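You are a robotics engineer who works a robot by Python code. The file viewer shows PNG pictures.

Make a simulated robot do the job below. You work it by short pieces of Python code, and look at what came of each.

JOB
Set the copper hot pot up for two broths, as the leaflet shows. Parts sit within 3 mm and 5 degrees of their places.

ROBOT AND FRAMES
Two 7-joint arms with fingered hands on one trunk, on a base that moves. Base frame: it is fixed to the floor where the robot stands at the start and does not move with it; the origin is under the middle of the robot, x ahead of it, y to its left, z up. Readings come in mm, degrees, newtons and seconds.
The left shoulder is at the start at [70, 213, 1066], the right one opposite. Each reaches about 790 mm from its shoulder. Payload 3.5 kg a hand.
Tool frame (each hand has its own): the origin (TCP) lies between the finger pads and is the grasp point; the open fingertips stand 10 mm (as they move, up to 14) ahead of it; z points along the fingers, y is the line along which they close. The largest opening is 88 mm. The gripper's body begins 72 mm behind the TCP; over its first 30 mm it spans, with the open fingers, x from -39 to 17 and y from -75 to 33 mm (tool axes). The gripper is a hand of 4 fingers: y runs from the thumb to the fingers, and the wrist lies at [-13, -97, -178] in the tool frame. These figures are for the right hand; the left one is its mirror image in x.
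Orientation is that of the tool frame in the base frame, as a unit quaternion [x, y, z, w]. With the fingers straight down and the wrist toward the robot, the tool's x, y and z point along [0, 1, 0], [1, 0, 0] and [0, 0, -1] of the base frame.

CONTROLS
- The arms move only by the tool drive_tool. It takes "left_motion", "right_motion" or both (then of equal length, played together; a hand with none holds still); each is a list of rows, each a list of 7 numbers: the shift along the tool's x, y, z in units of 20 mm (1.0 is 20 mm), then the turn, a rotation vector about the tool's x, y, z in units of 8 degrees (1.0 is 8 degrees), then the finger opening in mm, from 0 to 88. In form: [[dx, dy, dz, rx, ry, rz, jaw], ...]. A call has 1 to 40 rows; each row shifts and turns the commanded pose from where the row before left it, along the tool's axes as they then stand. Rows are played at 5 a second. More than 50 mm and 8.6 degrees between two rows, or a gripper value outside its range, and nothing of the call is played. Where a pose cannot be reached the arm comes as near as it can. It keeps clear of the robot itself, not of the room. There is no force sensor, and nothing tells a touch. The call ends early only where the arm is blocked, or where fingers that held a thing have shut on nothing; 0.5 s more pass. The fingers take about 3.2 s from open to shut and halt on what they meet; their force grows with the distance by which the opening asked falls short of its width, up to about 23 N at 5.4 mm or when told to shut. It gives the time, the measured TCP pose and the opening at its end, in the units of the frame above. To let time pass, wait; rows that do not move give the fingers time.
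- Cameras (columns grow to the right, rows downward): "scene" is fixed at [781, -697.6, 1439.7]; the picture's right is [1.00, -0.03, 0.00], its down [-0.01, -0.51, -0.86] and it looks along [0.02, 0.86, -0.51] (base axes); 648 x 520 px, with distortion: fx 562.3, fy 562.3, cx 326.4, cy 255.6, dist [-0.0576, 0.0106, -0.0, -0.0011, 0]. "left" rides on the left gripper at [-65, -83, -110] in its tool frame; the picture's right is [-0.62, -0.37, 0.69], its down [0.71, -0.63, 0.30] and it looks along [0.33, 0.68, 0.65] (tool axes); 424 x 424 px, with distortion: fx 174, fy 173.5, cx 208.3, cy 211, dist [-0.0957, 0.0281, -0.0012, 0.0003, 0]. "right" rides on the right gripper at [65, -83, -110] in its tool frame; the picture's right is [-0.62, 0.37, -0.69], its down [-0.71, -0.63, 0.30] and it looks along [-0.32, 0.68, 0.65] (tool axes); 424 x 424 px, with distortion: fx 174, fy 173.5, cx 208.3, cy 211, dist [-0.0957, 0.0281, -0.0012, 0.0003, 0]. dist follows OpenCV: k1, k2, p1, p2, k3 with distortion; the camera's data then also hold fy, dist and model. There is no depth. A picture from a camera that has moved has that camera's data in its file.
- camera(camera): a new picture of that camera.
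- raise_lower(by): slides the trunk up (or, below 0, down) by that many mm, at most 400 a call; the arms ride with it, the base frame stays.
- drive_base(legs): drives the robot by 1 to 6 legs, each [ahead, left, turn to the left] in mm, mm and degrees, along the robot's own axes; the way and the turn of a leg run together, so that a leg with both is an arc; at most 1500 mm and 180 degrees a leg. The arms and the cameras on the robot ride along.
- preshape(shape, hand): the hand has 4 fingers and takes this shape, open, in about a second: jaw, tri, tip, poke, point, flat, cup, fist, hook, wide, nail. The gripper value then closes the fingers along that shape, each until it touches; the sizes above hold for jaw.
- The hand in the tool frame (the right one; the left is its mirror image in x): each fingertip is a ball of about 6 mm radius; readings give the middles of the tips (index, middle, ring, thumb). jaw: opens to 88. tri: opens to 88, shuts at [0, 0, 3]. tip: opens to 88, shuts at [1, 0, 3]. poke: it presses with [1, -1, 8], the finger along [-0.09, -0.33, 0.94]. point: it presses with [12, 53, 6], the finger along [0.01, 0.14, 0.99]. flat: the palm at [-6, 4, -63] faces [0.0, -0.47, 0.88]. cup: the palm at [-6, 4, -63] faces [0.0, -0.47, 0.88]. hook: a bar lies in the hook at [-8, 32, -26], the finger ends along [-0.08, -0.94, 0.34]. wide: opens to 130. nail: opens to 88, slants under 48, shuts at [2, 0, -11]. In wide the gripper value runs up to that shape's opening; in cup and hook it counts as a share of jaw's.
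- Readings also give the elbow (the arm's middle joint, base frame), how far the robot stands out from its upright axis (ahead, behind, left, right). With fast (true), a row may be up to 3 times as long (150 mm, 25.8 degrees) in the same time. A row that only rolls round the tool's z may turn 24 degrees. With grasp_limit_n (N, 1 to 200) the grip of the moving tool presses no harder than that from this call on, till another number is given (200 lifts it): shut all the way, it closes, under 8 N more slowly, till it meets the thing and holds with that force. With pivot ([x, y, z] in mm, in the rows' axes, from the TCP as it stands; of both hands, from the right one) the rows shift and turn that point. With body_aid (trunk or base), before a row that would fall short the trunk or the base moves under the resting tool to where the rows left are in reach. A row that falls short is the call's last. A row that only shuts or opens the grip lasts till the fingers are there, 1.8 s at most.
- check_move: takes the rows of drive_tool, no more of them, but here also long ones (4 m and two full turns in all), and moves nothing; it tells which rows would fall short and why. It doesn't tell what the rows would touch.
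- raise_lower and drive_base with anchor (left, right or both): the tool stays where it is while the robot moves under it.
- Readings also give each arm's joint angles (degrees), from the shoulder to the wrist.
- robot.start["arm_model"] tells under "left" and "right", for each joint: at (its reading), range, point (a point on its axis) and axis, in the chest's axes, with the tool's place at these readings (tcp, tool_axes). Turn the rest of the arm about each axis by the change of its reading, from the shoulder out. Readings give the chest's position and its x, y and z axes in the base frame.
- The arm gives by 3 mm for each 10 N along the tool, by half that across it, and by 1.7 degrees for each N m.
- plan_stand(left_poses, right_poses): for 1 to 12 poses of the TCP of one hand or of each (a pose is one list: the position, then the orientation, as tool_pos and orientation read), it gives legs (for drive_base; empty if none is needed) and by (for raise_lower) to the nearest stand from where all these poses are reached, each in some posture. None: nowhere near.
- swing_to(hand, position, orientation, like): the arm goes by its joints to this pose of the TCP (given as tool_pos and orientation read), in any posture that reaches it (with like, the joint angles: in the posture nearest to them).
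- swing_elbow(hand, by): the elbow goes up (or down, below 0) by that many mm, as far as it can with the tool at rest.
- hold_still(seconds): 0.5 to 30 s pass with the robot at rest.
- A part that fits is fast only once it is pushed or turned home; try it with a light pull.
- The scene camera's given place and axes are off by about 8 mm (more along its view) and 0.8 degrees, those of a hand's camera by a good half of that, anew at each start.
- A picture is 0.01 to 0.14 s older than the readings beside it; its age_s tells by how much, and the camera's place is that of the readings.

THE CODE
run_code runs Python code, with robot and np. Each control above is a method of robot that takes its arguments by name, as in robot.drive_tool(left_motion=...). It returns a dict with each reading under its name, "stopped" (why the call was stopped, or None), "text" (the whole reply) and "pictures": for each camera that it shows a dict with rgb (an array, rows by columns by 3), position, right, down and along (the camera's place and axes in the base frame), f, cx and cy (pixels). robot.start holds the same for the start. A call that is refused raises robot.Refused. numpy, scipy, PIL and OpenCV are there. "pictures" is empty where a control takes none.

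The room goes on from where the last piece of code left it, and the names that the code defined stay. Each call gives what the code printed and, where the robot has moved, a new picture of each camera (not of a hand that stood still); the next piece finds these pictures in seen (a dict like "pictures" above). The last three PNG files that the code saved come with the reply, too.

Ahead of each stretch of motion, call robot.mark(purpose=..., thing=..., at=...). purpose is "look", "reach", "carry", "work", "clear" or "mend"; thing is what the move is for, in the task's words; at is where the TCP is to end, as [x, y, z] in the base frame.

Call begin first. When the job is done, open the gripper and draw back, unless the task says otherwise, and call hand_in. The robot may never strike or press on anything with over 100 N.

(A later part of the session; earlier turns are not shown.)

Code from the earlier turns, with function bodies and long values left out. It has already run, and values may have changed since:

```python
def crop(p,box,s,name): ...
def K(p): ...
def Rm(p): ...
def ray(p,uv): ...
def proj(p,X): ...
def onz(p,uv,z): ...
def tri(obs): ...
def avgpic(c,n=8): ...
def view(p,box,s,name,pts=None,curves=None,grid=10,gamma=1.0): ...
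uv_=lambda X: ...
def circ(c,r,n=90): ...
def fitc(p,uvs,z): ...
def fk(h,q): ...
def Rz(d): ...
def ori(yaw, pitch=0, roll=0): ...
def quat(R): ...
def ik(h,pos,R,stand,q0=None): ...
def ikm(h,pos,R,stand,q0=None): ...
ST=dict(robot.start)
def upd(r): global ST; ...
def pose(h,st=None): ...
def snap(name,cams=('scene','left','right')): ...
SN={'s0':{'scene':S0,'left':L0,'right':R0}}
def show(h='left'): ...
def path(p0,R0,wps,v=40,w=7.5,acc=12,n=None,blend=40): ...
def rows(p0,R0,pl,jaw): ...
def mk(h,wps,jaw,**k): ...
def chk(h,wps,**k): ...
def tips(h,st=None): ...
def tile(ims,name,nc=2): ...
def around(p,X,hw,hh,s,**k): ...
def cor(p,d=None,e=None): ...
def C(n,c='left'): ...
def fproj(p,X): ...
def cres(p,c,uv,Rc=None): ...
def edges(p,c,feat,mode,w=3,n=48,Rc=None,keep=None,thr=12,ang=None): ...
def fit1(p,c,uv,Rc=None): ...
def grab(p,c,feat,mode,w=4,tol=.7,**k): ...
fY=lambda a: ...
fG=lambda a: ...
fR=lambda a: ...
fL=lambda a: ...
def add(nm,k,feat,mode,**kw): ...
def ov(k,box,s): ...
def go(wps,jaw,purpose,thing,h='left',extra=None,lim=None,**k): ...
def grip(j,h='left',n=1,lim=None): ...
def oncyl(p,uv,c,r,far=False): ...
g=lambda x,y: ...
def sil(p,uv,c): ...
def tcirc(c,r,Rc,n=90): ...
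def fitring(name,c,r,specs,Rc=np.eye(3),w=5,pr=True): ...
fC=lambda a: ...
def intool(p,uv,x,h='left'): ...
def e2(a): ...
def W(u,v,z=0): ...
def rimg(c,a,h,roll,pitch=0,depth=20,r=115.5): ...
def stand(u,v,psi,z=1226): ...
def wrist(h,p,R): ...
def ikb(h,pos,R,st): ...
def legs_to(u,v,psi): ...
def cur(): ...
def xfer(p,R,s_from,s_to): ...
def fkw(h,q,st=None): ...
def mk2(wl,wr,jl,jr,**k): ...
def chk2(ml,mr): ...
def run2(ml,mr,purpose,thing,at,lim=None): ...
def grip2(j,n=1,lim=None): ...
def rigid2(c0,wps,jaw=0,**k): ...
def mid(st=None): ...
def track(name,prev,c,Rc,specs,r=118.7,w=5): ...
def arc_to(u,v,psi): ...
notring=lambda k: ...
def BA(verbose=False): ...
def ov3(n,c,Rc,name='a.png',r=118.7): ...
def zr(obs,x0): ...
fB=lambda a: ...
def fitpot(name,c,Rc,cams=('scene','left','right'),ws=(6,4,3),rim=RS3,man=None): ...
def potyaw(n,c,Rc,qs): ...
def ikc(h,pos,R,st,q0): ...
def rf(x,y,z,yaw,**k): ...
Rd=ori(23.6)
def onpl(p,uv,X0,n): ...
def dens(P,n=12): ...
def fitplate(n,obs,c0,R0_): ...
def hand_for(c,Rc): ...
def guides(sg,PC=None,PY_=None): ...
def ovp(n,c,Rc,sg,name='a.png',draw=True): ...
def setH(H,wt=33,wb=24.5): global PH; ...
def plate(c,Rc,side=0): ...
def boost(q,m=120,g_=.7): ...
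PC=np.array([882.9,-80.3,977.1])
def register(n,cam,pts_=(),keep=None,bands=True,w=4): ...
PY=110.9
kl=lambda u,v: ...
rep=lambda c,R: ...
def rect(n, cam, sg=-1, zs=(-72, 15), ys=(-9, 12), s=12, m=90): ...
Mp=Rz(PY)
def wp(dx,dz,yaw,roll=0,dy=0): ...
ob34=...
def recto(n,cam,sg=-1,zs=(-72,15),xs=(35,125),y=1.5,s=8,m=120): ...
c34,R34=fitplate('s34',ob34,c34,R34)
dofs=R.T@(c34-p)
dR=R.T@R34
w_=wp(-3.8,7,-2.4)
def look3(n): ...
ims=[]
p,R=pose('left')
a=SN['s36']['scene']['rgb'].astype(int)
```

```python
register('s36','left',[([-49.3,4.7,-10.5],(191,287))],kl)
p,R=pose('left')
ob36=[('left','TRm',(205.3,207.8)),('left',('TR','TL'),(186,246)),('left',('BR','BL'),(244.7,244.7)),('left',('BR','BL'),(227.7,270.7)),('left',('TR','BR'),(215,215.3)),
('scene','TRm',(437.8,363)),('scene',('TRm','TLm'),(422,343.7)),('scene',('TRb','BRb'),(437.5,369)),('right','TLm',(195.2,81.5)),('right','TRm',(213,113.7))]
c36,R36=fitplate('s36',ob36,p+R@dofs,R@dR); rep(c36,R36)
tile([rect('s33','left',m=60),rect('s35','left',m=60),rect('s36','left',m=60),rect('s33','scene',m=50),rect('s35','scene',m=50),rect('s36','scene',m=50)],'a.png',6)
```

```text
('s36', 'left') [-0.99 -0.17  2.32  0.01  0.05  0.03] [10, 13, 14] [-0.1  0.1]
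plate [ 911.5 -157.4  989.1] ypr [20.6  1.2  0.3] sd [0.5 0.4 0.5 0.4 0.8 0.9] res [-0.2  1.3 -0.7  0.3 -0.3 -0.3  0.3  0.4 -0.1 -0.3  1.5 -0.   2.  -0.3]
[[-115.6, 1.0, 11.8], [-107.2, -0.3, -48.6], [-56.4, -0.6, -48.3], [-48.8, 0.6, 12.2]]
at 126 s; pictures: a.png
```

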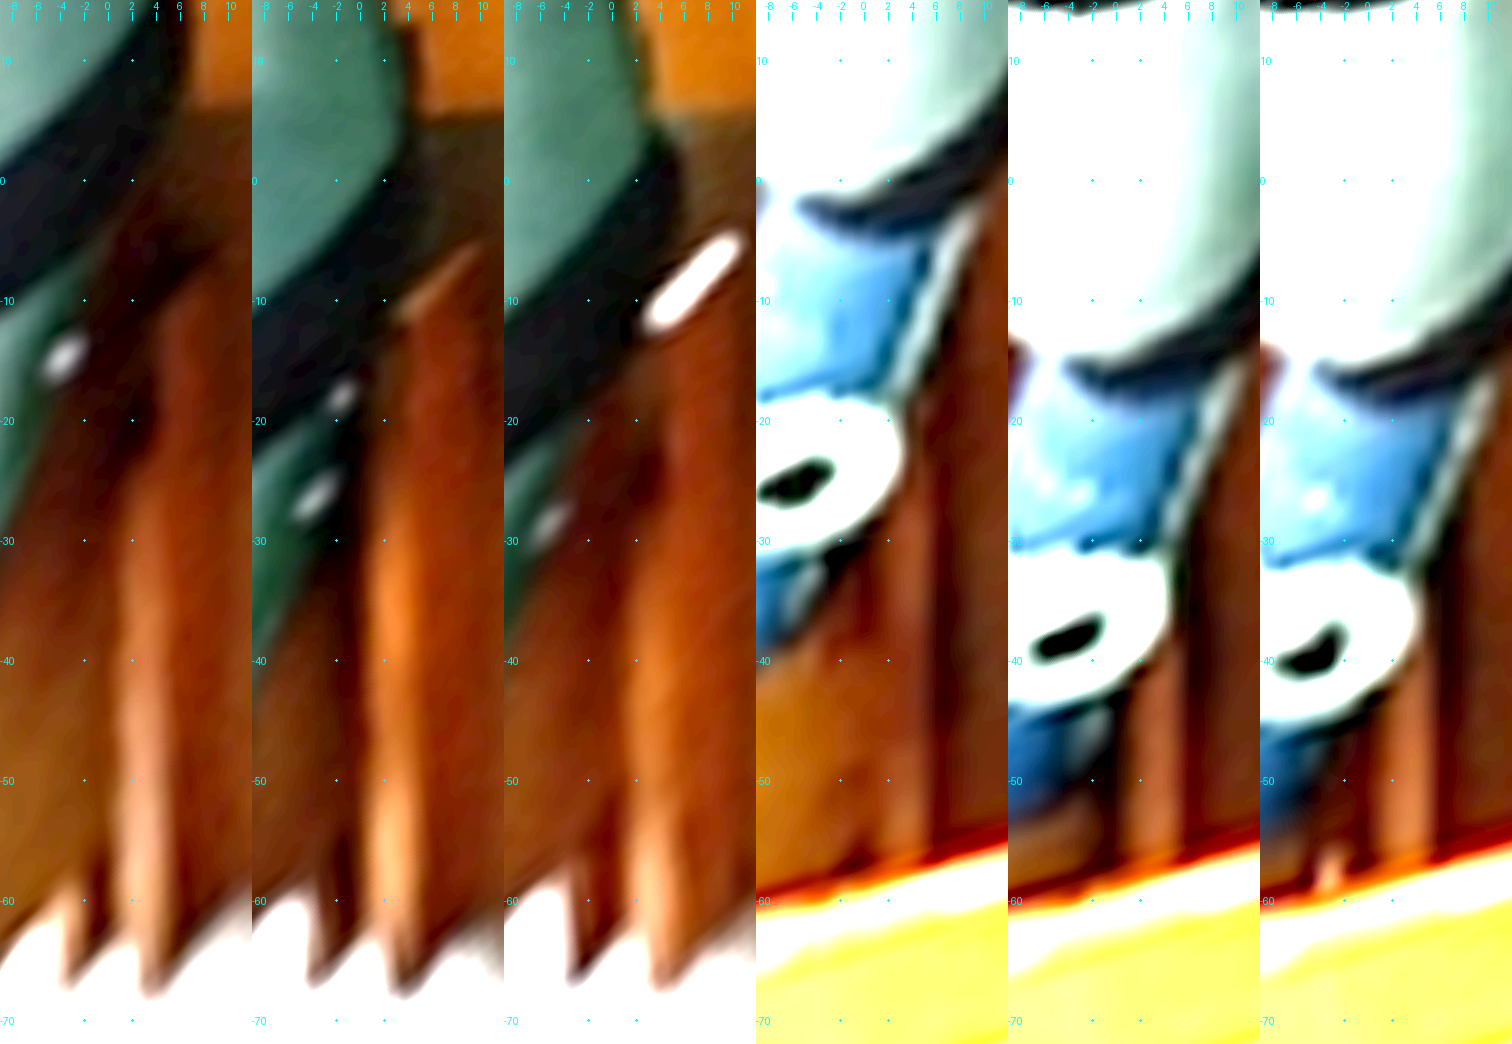

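```python
p,R=pose('left'); dofs=R.T@(c36-p); dR=R.T@R36
go([wp(1.5,-7,0)],0,'carry','divider',v=3,w=1,acc=2)
snap('s37'); print(ST['left_fingertips'],ST['chest axes'])
look3('s37')
```

```text
left [ 913.4 -158.6  953.6] yaw,pitch,roll [6.54 0.89 4.17] w 0.0 q [109.8, -9.3, 49.5, 77.5, 55.1, 10.1, 0.4] t 127.3
["left joints allow a turn about the tool's z of: [120.0, -30.0]"]
[[-4.3, 5.4, 3.7], [9.4, 2.7, 4.1], [23.4, 1.2, -0.7], [1.2, -7.3, 2.6]] [[0.9981, 0.0622, -0.0035], [-0.0622, 0.9981, 0.0013], [0.0036, -0.0011, 1.0]]
('s37', 'left') [-1.27 -0.41  2.32  0.04 -0.    0.04] [12, 14, 12] []
('s37', 'right') [-0.45  0.79  0.69 -0.13 -0.    0.02] [21, 12, 10] []
at 127 s; pictures: scene, left, b.png
```

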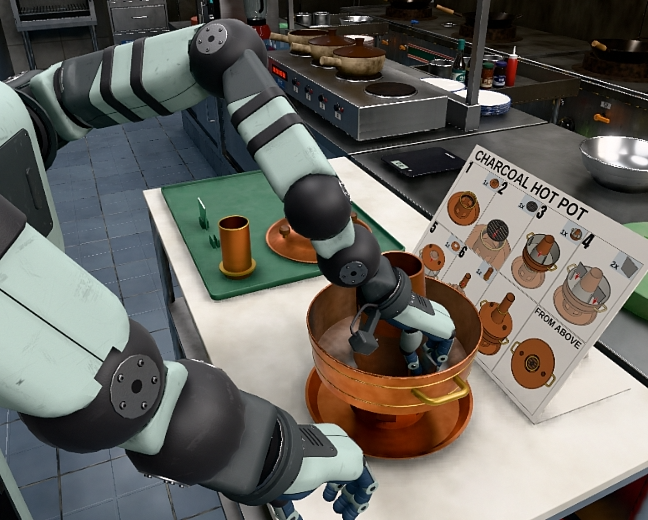

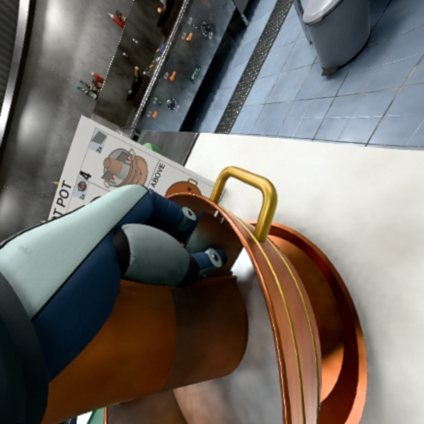

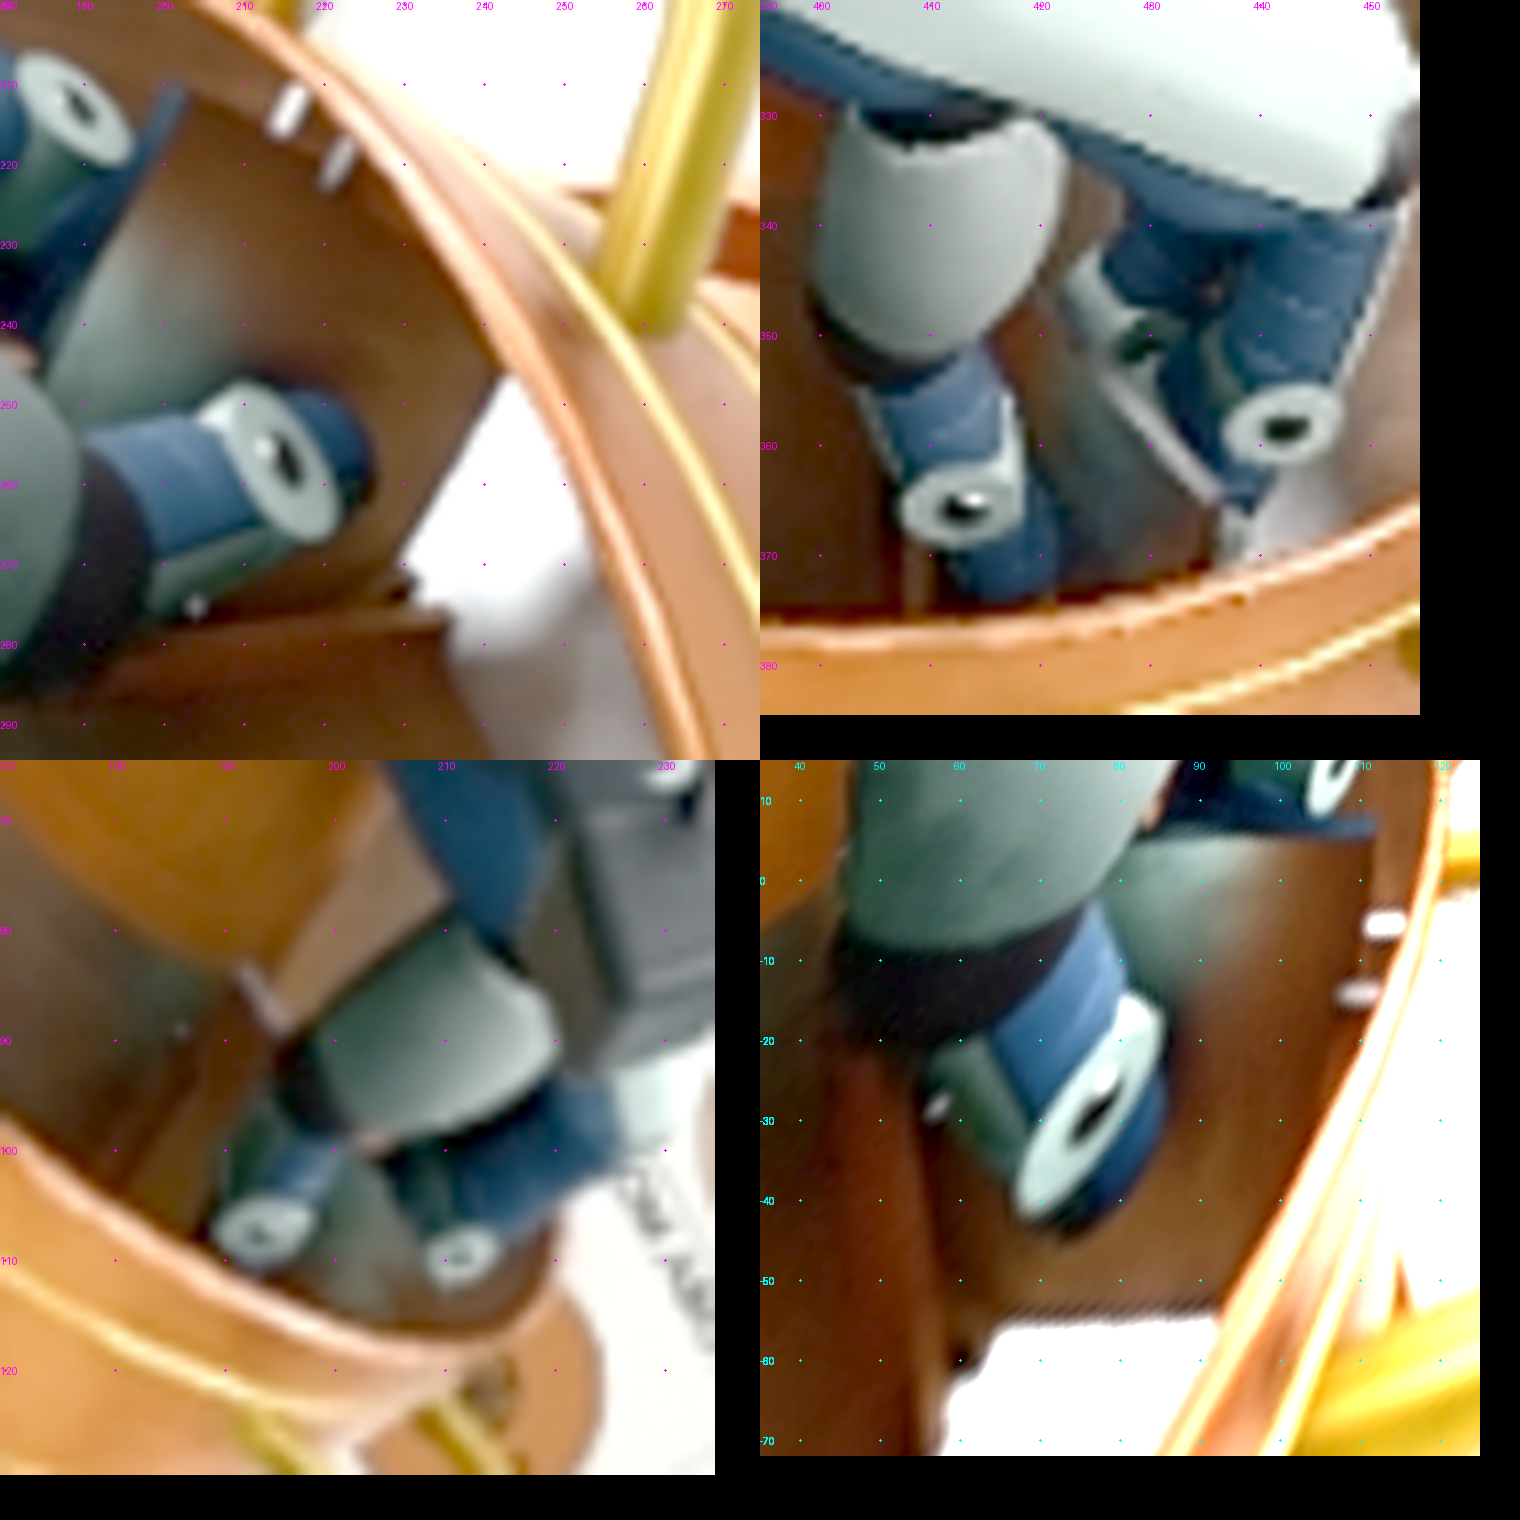

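```python
register('s37','left',[([-111.5,4.7,-10.5],(222.3,219.5))],kl)
p,R=pose('left')
ob37=[('left','TRm',(202.3,210.5)),('left',('TR','TL'),(185.5,246)),('left',('BR','BL'),(242,246.8)),('left',('BR','BL'),(229.5,268.5)),('left',('TR','BR'),(213,216.7)),
('scene','TRm',(436.3,365.3)),('scene',('TRm','TLm'),(427,355)),('right','TLm',(191.5,82.7))]
c37,R37=fitplate('s37',ob37,p+R@dofs,R@dR); rep(c37,R37)
def botedge(n,vs):
    q=C(n); a=q['rgb'][...,2].astype(float); out=[]
    for v in vs:
        row=a[v,222:262]; i=np.argmax(row>90); hi=row[i:i+4].max()*.93; lo=row[max(0,i-4)]; t=(hi+lo)/2; j=np.argmax(row>t); out.append((222+j-1+(t-row[j-1])/(row[j]-row[j-1]),v))
    X=np.array([Rz(-PY)@(onpl(q,uv,PC+Rz(PY)@[0,1.5,0],Rz(PY)[:,1])-PC) for uv in out]); k=np.polyfit(-X[:,0],X[:,2],1); print(n,'slope deg',np.degrees(k[0]).round(1),'z at 80',np.polyval(k,80).round(1))
for n,vs in (('s31',range(259,269)),('s32',range(250,269)),('s33',range(245,268)),('s34',range(249,266)),('s35',range(246,268)),('s36',range(248,268)),('s37',range(250,266))): botedge(n,vs)
tile([rect('s36','left',m=60),rect('s37','left',m=60),rect('s31','left',m=60),rect('s37','scene',m=50)],'a.png',4)
```

```text
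('s37', 'left') [-1.24 -0.77  2.83  0.05  0.08  0.08] [12, 14, 13] [ 0.  -0.2]
plate [ 909.9 -153.8  982.7] ypr [22.   1.7 -0.8] sd [0.6 0.5 0.6 0.5 0.8 1. ] res [-0.   0.1 -0.6 -0.1  0.  -0.3  0.  -0.4  0.5  0.5 -0.3]
[[-111.7, 0.4, 6.1], [-104.5, -1.2, -54.5], [-53.8, -0.3, -55.2], [-44.9, 1.7, 5.1]]
s31 slope deg 13.6 z at 80 -44.0
s32 slope deg -8.0 z at 80 -47.6
s33 slope deg 2.0 z at 80 -49.1
s34 slope deg 1.2 z at 80 -52.1
s35 slope deg 0.1 z at 80 -48.7
s36 slope deg -1.2 z at 80 -48.2
s37 slope deg 2.6 z at 80 -55.1
at 127 s; pictures: a.png
```

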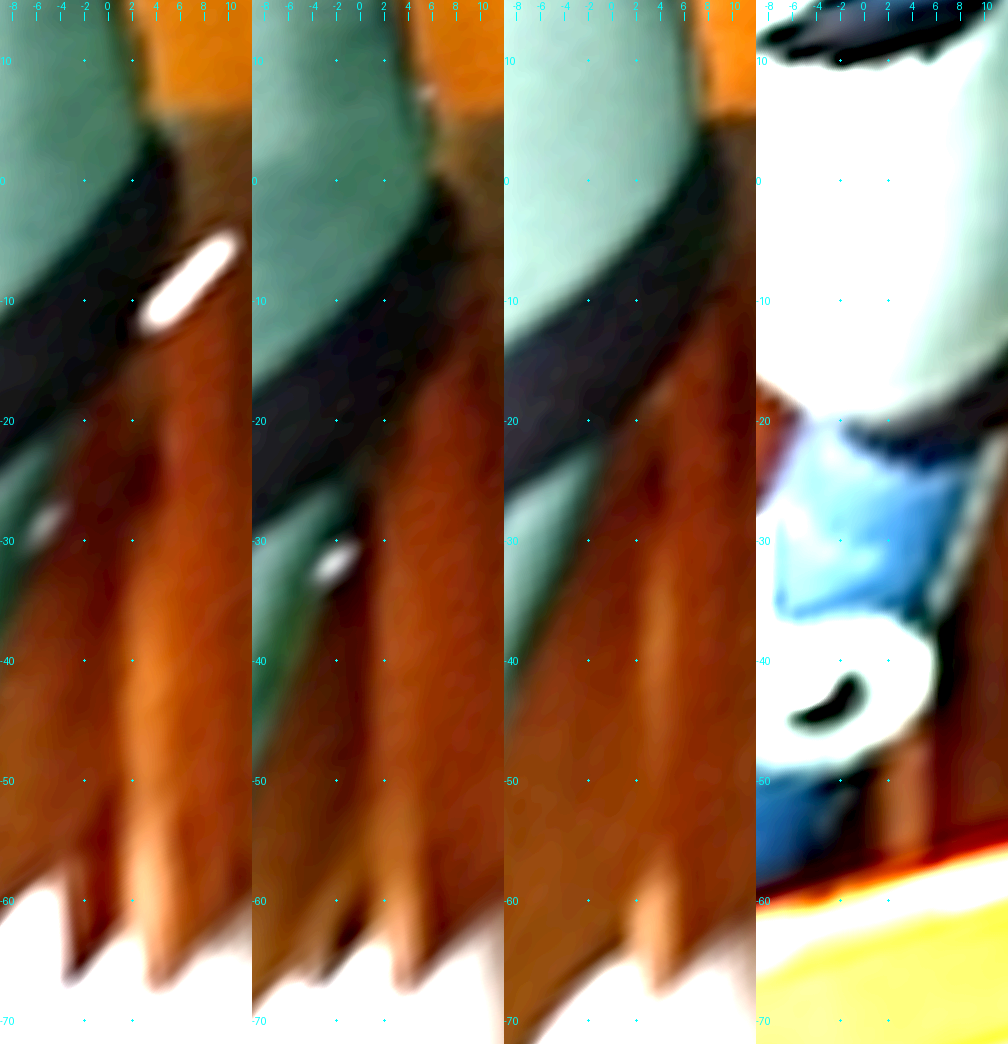

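```python
p,R=pose('left'); dofs=R.T@(c37-p); dR=R.T@R37
go([wp(-0.6,-14,0.6)],0,'carry','divider',v=4,w=1,acc=2)
snap('s38'); print(ST['left_fingertips'],ST['chest axes'])
look3('s38'); botedge('s38',range(256,266))
```

```text
left [ 913.8 -160.7  939.9] yaw,pitch,roll [6.95 0.83 4.26] w 0.0 q [107.9, -10.1, 48.5, 75.9, 54.6, 10.8, 0.7] t 128.6
["left joints allow a turn about the tool's z of: [120.0, -30.0]"]
[[-4.3, 5.4, 3.7], [9.4, 2.7, 4.1], [23.4, 1.2, -0.7], [1.2, -7.3, 2.6]] [[0.9981, 0.0622, -0.0034], [-0.0622, 0.9981, 0.0014], [0.0035, -0.0012, 1.0]]
('s38', 'left') [-1.51 -0.82  0.86 -0.05  0.01  0.17] [11, 12, 15] []
('s38', 'right') [-0.65  0.6   0.75 -0.12 -0.02  0.04] [16, 11, 9] []
s38 slope deg 80.1 z at 80 -64.7
at 129 s; pictures: scene, left, b.png
```

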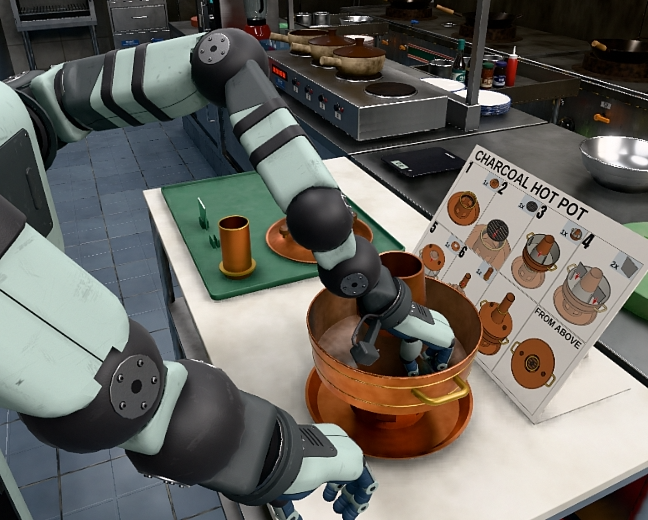

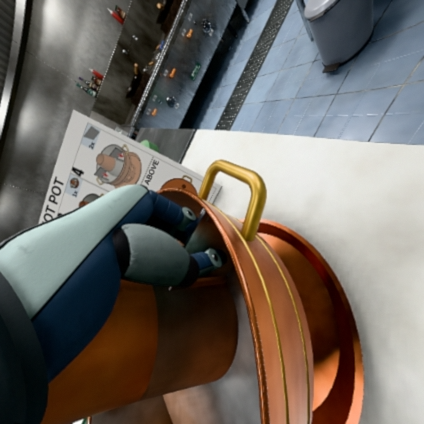

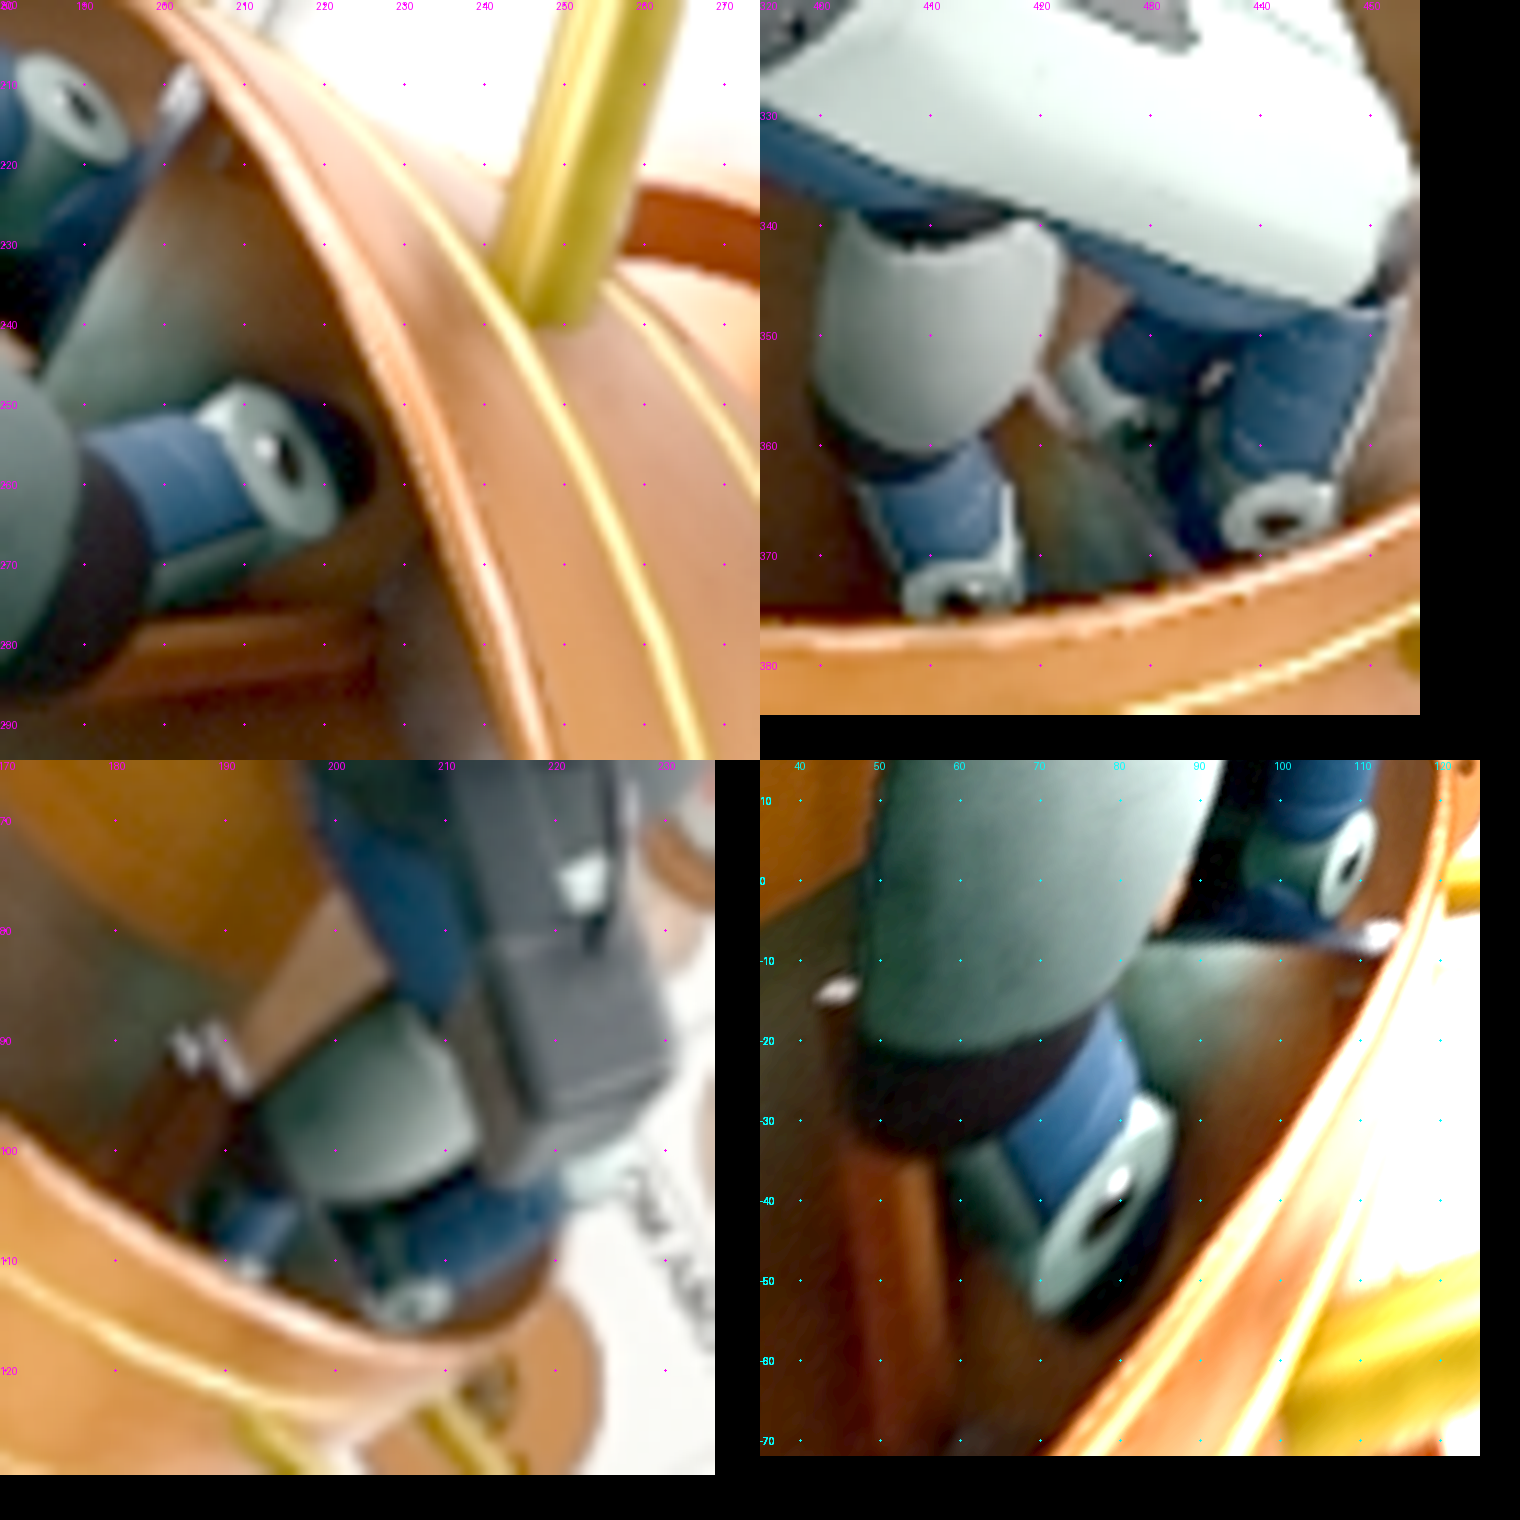

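```python
p,R=pose('left')
dB=W(659,242.5,883.5); gB=dB-Rd@[7,0,0]
w=[(np.r_[p[:2],1105],R),(W(790,-330,1115),ori(15)),(W(790,60,1030),ori(23)),(gB+[0,0,90],Rd),(gB+[0,0,26],Rd)]
cN=PC+74.4*e2(PY)
print(chk('left',w+[(gB-[0,0,12],Rd),(gB+[0,0,110],Rd),(W(800,30,1060),ori(20)),(cN+[0,0,100],ori(14)),(cN-[0,0,25],ori(14))]))
```

```text
every row is in reach
at 129 s; pictures: scene
```

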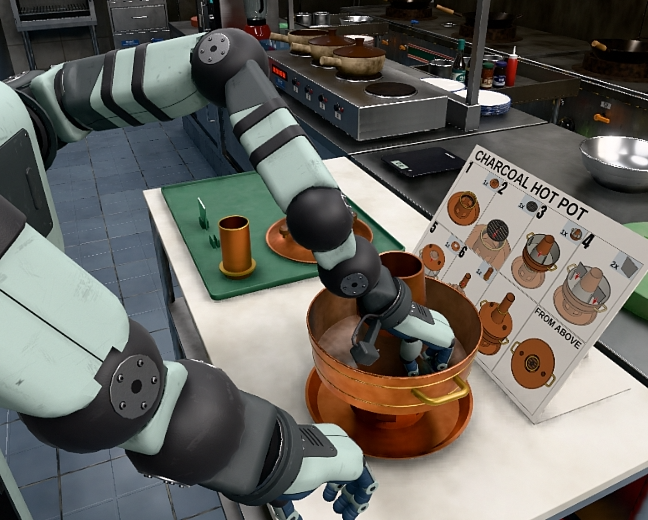

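```python
robot.mark(purpose='clear',thing='divider',at=p.tolist())
grip(18); snap('s39')
go(w,24,'reach','second divider',v=42,acc=12,blend=35); snap('s40')
cS=PC+Mp@[-79.5,0,-8]; Rs=ori(PY-90)
tile([around(C('s40'),dB-[0,0,25],50,50,7,curves=[dens(plate(dB,Rd,-1.5))],gamma=.7),view(C('s40','scene'),(395,325,455,385),11,None,gamma=.55,curves=[dens(plate(cS,Rs,0))]),view(C('s40','right'),(170,70,230,130),11,None,gamma=.55,curves=[dens(plate(cS,Rs,0))]),view(C('s40','scene'),(395,325,455,385),11,None,gamma=.55)],'a.png')
```

```text
left [ 912.6 -160.1  939.8] yaw,pitch,roll [6.95 0.74 4.18] w 19.3 q [107.9, -10.1, 48.5, 76.0, 54.6, 10.8, 0.7] t 130.1
[[-4.9, 14.4, 3.3], [9.4, 15.2, 3.3], [23.0, 14.8, -0.3], [0.3, -15.4, 2.4]]
left [511.8 476.3 908.8] yaw,pitch,roll [23.83  0.35  0.09] w 24.4 q [119.3, 132.5, 72.1, 91.3, 59.3, 5.5, -115.0] t 137.1
["left joints allow a turn about the tool's z of: [60.0, -70.0]"]
at 137 s; pictures: scene, left, a.png
```

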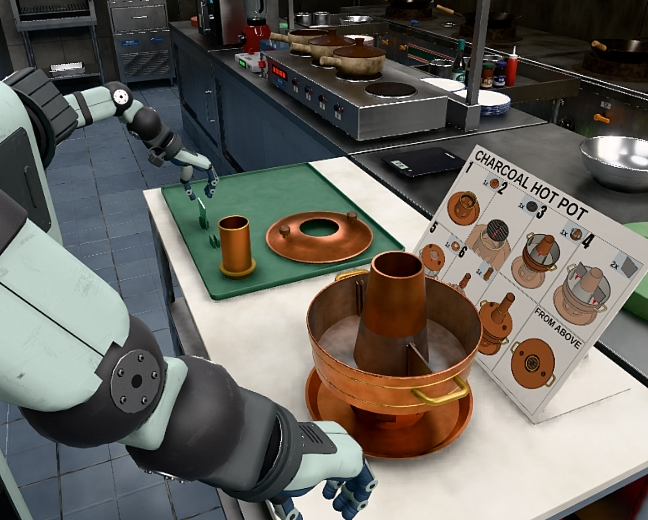

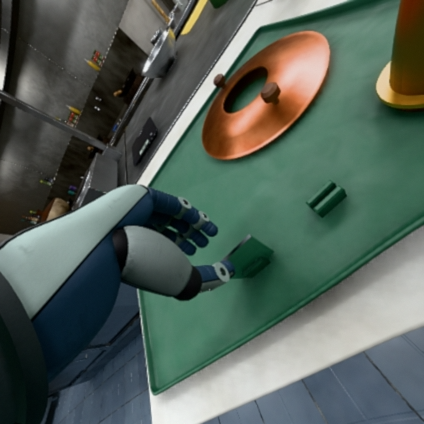

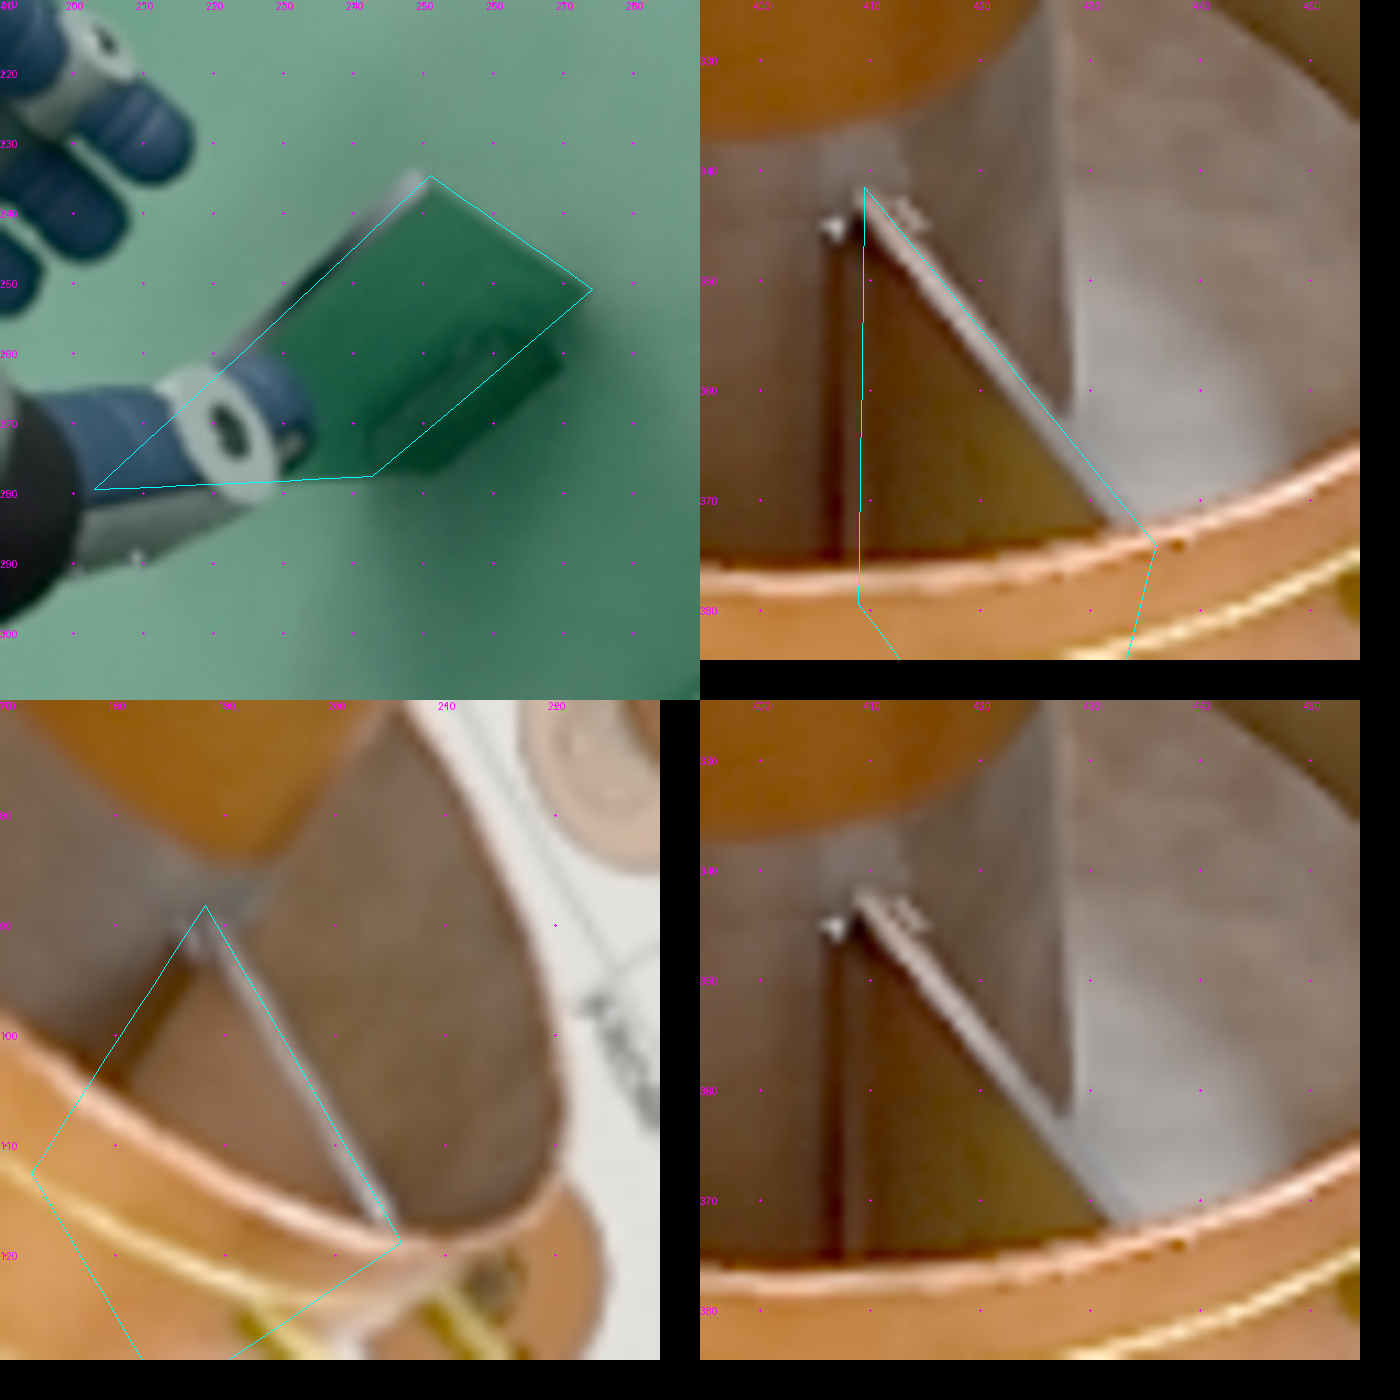

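```python
Rd2=ori(18.5); dB=W(659,243.3,883.5); gB=dB-Rd2@[7,-2,0]-[0,0,11]
go([(gB,Rd2)],21,'reach','second divider',v=14,acc=6)
grip(0,n=2,lim=10)
p,R=pose('left'); dofs=R.T@(dB-p); dR=R.T@Rd; print(dofs)
go([(p+[0,0,60],R)],0,'carry','second divider',v=20,acc=6); snap('s41',('scene','left')); print(ST['left_fingertips'])
p,R=pose('left'); c=p+R@dofs
tile([around(C('s41'),c-[0,0,25],50,50,7,gamma=.7),around(C('s41','scene'),c-[0,0,25],25,25,14,gamma=.7),around(C('s41'),c-[0,0,25],50,50,7,curves=[dens(plate(c,R@dR,-1.5))],gamma=.7),around(C('s41','scene'),c-[0,0,25],25,25,14,curves=[dens(plate(c,R@dR,-1.5))],gamma=.7)],'a.png')
```

```text
left [513.9 478.  871.4] yaw,pitch,roll [18.55 -0.28 -0.2 ] w 21.2 q [121.0, 130.2, 64.1, 84.1, 54.6, 0.1, -122.9] t 138.4
["left joints allow a turn about the tool's z of: [190.0, -70.0]"]
left [513.7 478.1 871. ] yaw,pitch,roll [18.55 -0.28 -0.2 ] w 0.0 q [121.0, 130.3, 64.1, 84.1, 54.6, 0.2, -122.9] t 140.0
[[-6.5, 5.7, 3.8], [9.6, 5.1, 2.5], [22.9, 2.0, 1.4], [-1.2, -6.5, 2.5]]
[  7.15474793  -2.58165125 -12.51271246]
left [513.9 477.8 932.3] yaw,pitch,roll [18.55 -0.28 -0.2 ] w 0.0 q [116.1, 129.2, 76.7, 89.0, 63.6, 0.3, -117.3] t 141.7
["left joints allow a turn about the tool's z of: [50.0, -80.0]"]
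[[-6.5, 5.7, 3.8], [9.6, 5.1, 2.5], [22.8, 2.1, -0.5], [-1.2, -6.5, 2.5]]
at 142 s; pictures: scene, left, a.png
```

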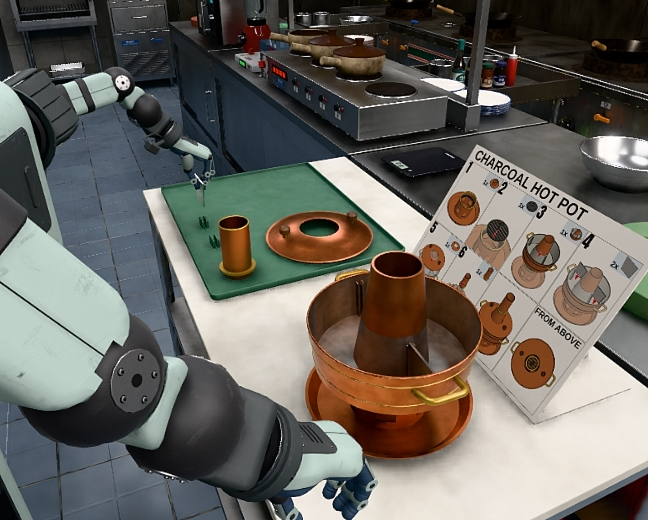

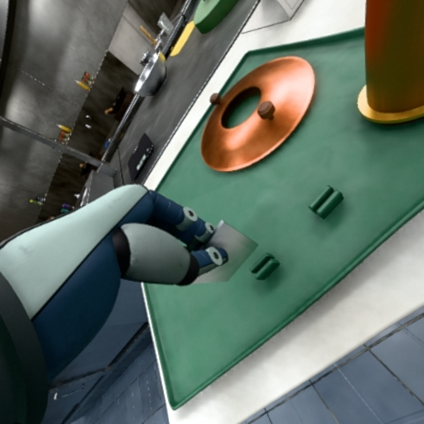

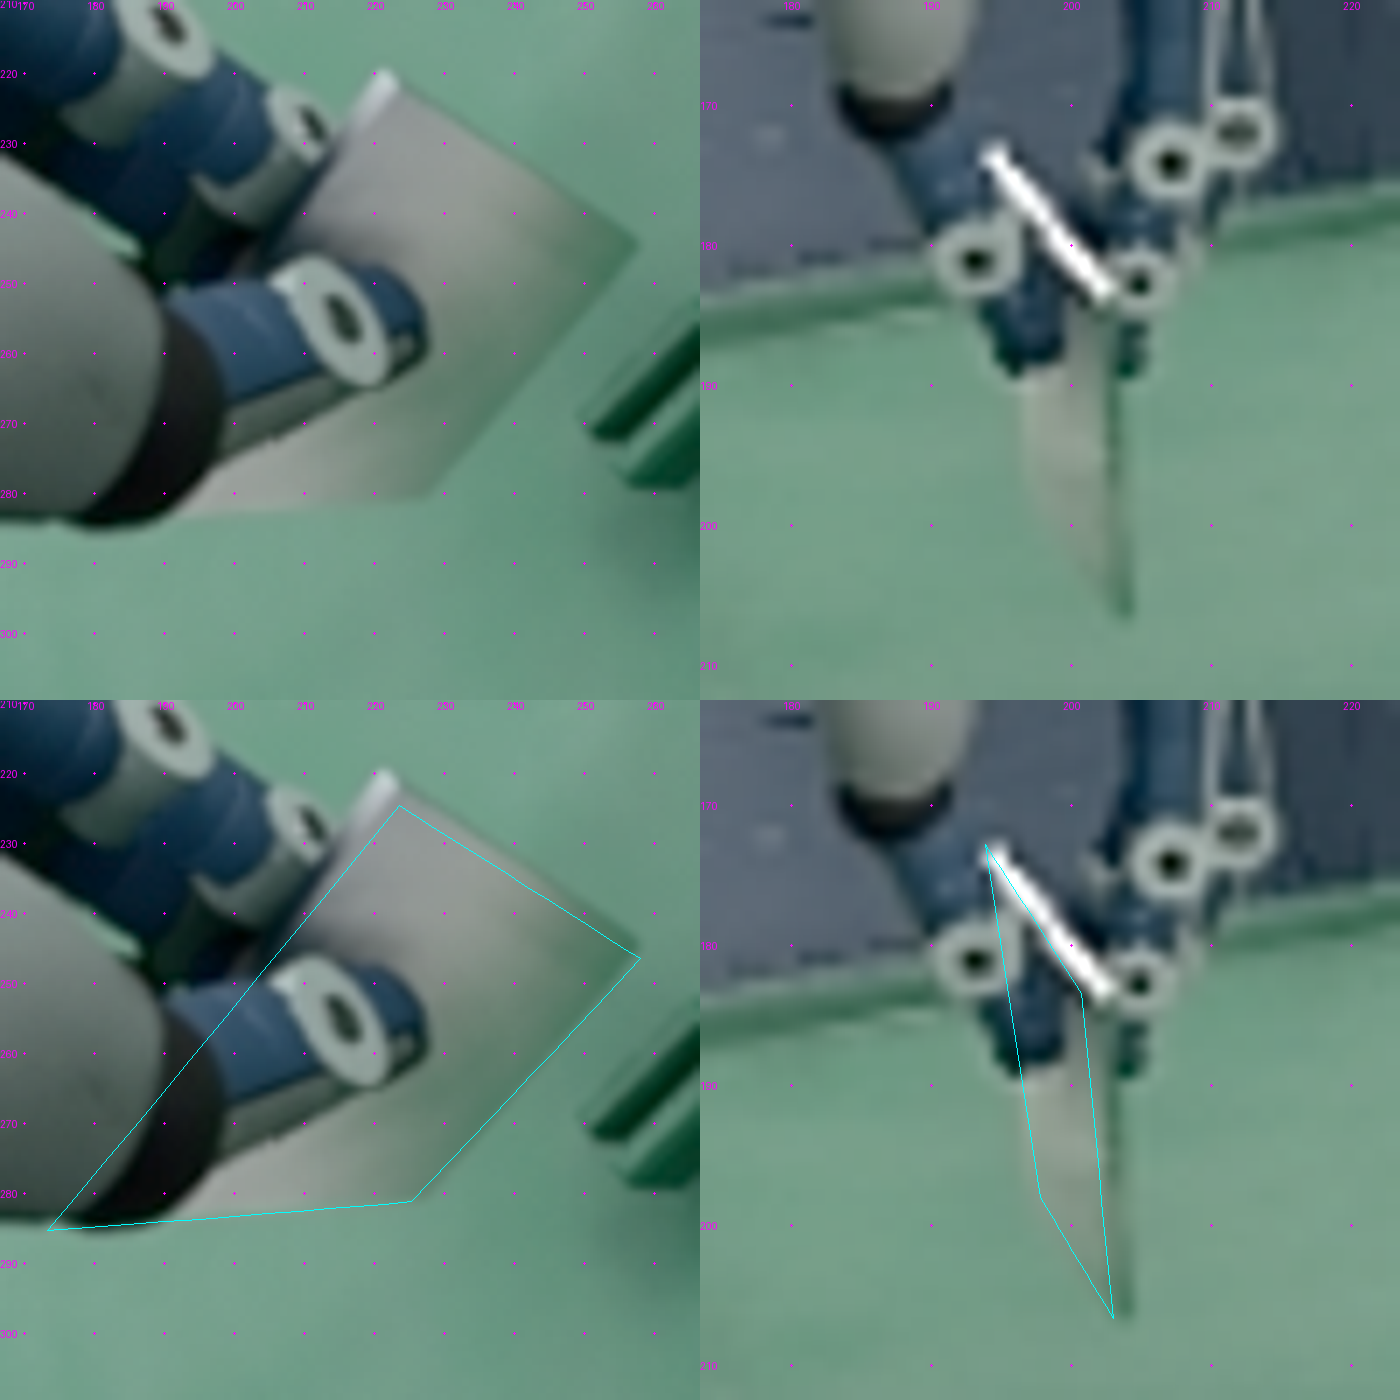

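```python
ob41=[('left','TRm',(222.4,220)),('left','BR',(258.2,244.1)),('left','BL',(227.7,280.6)),('left',('BL','TL'),(195,283)),('left',('TR','BR'),(240,232)),('left',('BR','BL'),(243,262.4)),('left',('TRb','TLb'),(214,229.5)),
('scene','TLm',(194,173)),('scene','TRm',(202.6,183.9)),('scene','BRm',(203.9,206.8))]
def fitdims(n,obs,c0,R0_):
    import io,contextlib
    for H in ((59.5,33,24.5),(60.5,33.4,25.4),(60.5,33.7,26),(62,33.7,26)):
        setH(*H); print(H,end=' '); fitplate(n,obs,c0,R0_)
fitdims('s41',ob41,c,R@dR)
setH(60.5,33.4,25.4); c41,R41=fitplate('s41',ob41,c,R@dR); dofs=R.T@(c41-p); dR=R.T@R41; print(dofs)
cN=PC+Mp@[75.5,0,58]; ph,Rh=hand_for(cN,Rs); print(ph)
go([(W(690,215,1010),ori(18)),(W(800,10,1060),ori(16)),(np.r_[ph[:2],1075],Rh),(ph,Rh)],0,'carry','second divider',v=38,acc=10,blend=35)
snap('s42'); print(ST['left_fingertips'])
register('s42','left',[],lambda u,v:u>235 or v>300); register('s42','right',[])
p,R=pose('left'); ovp('s42',p+R@dofs,R@dR,1); ovp('s42',p+R@dofs,R@dR,1,'b.png',False)
```

```text
(59.5, 33, 24.5) plate [510.3 482.  944.5] ypr [26.6 -0.7 -0.3] sd [0.3 0.4 0.5 0.4 0.3 0.4] res [ 0.3 -0.1 -0.1  0.4  0.1 -0.3 -0.2  0.1 -0.1  0.2  0.2  0.4 -0.1 -0.4  0.3 -0.4]
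(60.5, 33.4, 25.4) plate [510.4 482.7 944.3] ypr [26.  -0.4 -0.4] sd [0.3 0.4 0.5 0.4 0.3 0.4] res [ 0.2  0.1  0.4 -0.  -0.4  0.  -0.4 -0.1 -0.   0.3  0.4  0.3 -0.1 -0.4  0.5  0.1]
(60.5, 33.7, 26) plate [510.5 483.3 943.9] ypr [25.6 -0.6 -0.7] sd [0.3 0.4 0.5 0.4 0.3 0.4] res [ 0.1  0.2  0.8 -0.3 -0.8  0.3 -0.5 -0.2 -0.   0.3  0.6  0.4 -0.  -0.3  0.6  0.2]
(62, 33.7, 26) plate [510.4 483.1 944.4] ypr [25.7  0.1 -0.2] sd [0.3 0.4 0.5 0.4 0.3 0.4] res [ 0.1  0.2  0.8 -0.2 -0.8  0.1 -0.5 -0.1 -0.   0.4  0.4  0.1 -0.1 -0.4  0.9  0.6]
plate [510.4 482.7 944.3] ypr [26.  -0.4 -0.4] sd [0.3 0.4 0.5 0.4 0.3 0.4] res [ 0.2  0.1  0.4 -0.  -0.4  0.  -0.4 -0.1 -0.   0.3  0.4  0.3 -0.1 -0.4  0.5  0.1]
[  5.74211625  -1.80222852 -12.0026296 ]
[ 859.0590011   -14.87919727 1023.07547034]
left [ 855.4  -15.4 1023. ] yaw,pitch,roll [13.07  0.22  0.46] w 0.0 q [119.6, 24.0, 58.6, 110.0, 65.6, 18.2, 2.4] t 147.6
["left joints allow a turn about the tool's z of: [240.0, -80.0]"]
[[-6.5, 5.7, 3.8], [9.6, 5.1, 2.5], [23.7, 1.0, 0.1], [-0.6, -6.9, 3.3]]
('s42', 'left') [-0.79 -0.28  0.02  0.03 -0.05 -0.02] [8] []
('s42', 'right') [ 2.33  2.93  0.6   0.14  0.29 -0.01] [31, 14, 13] []
at 148 s; pictures: scene, left, a.png, b.png
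```

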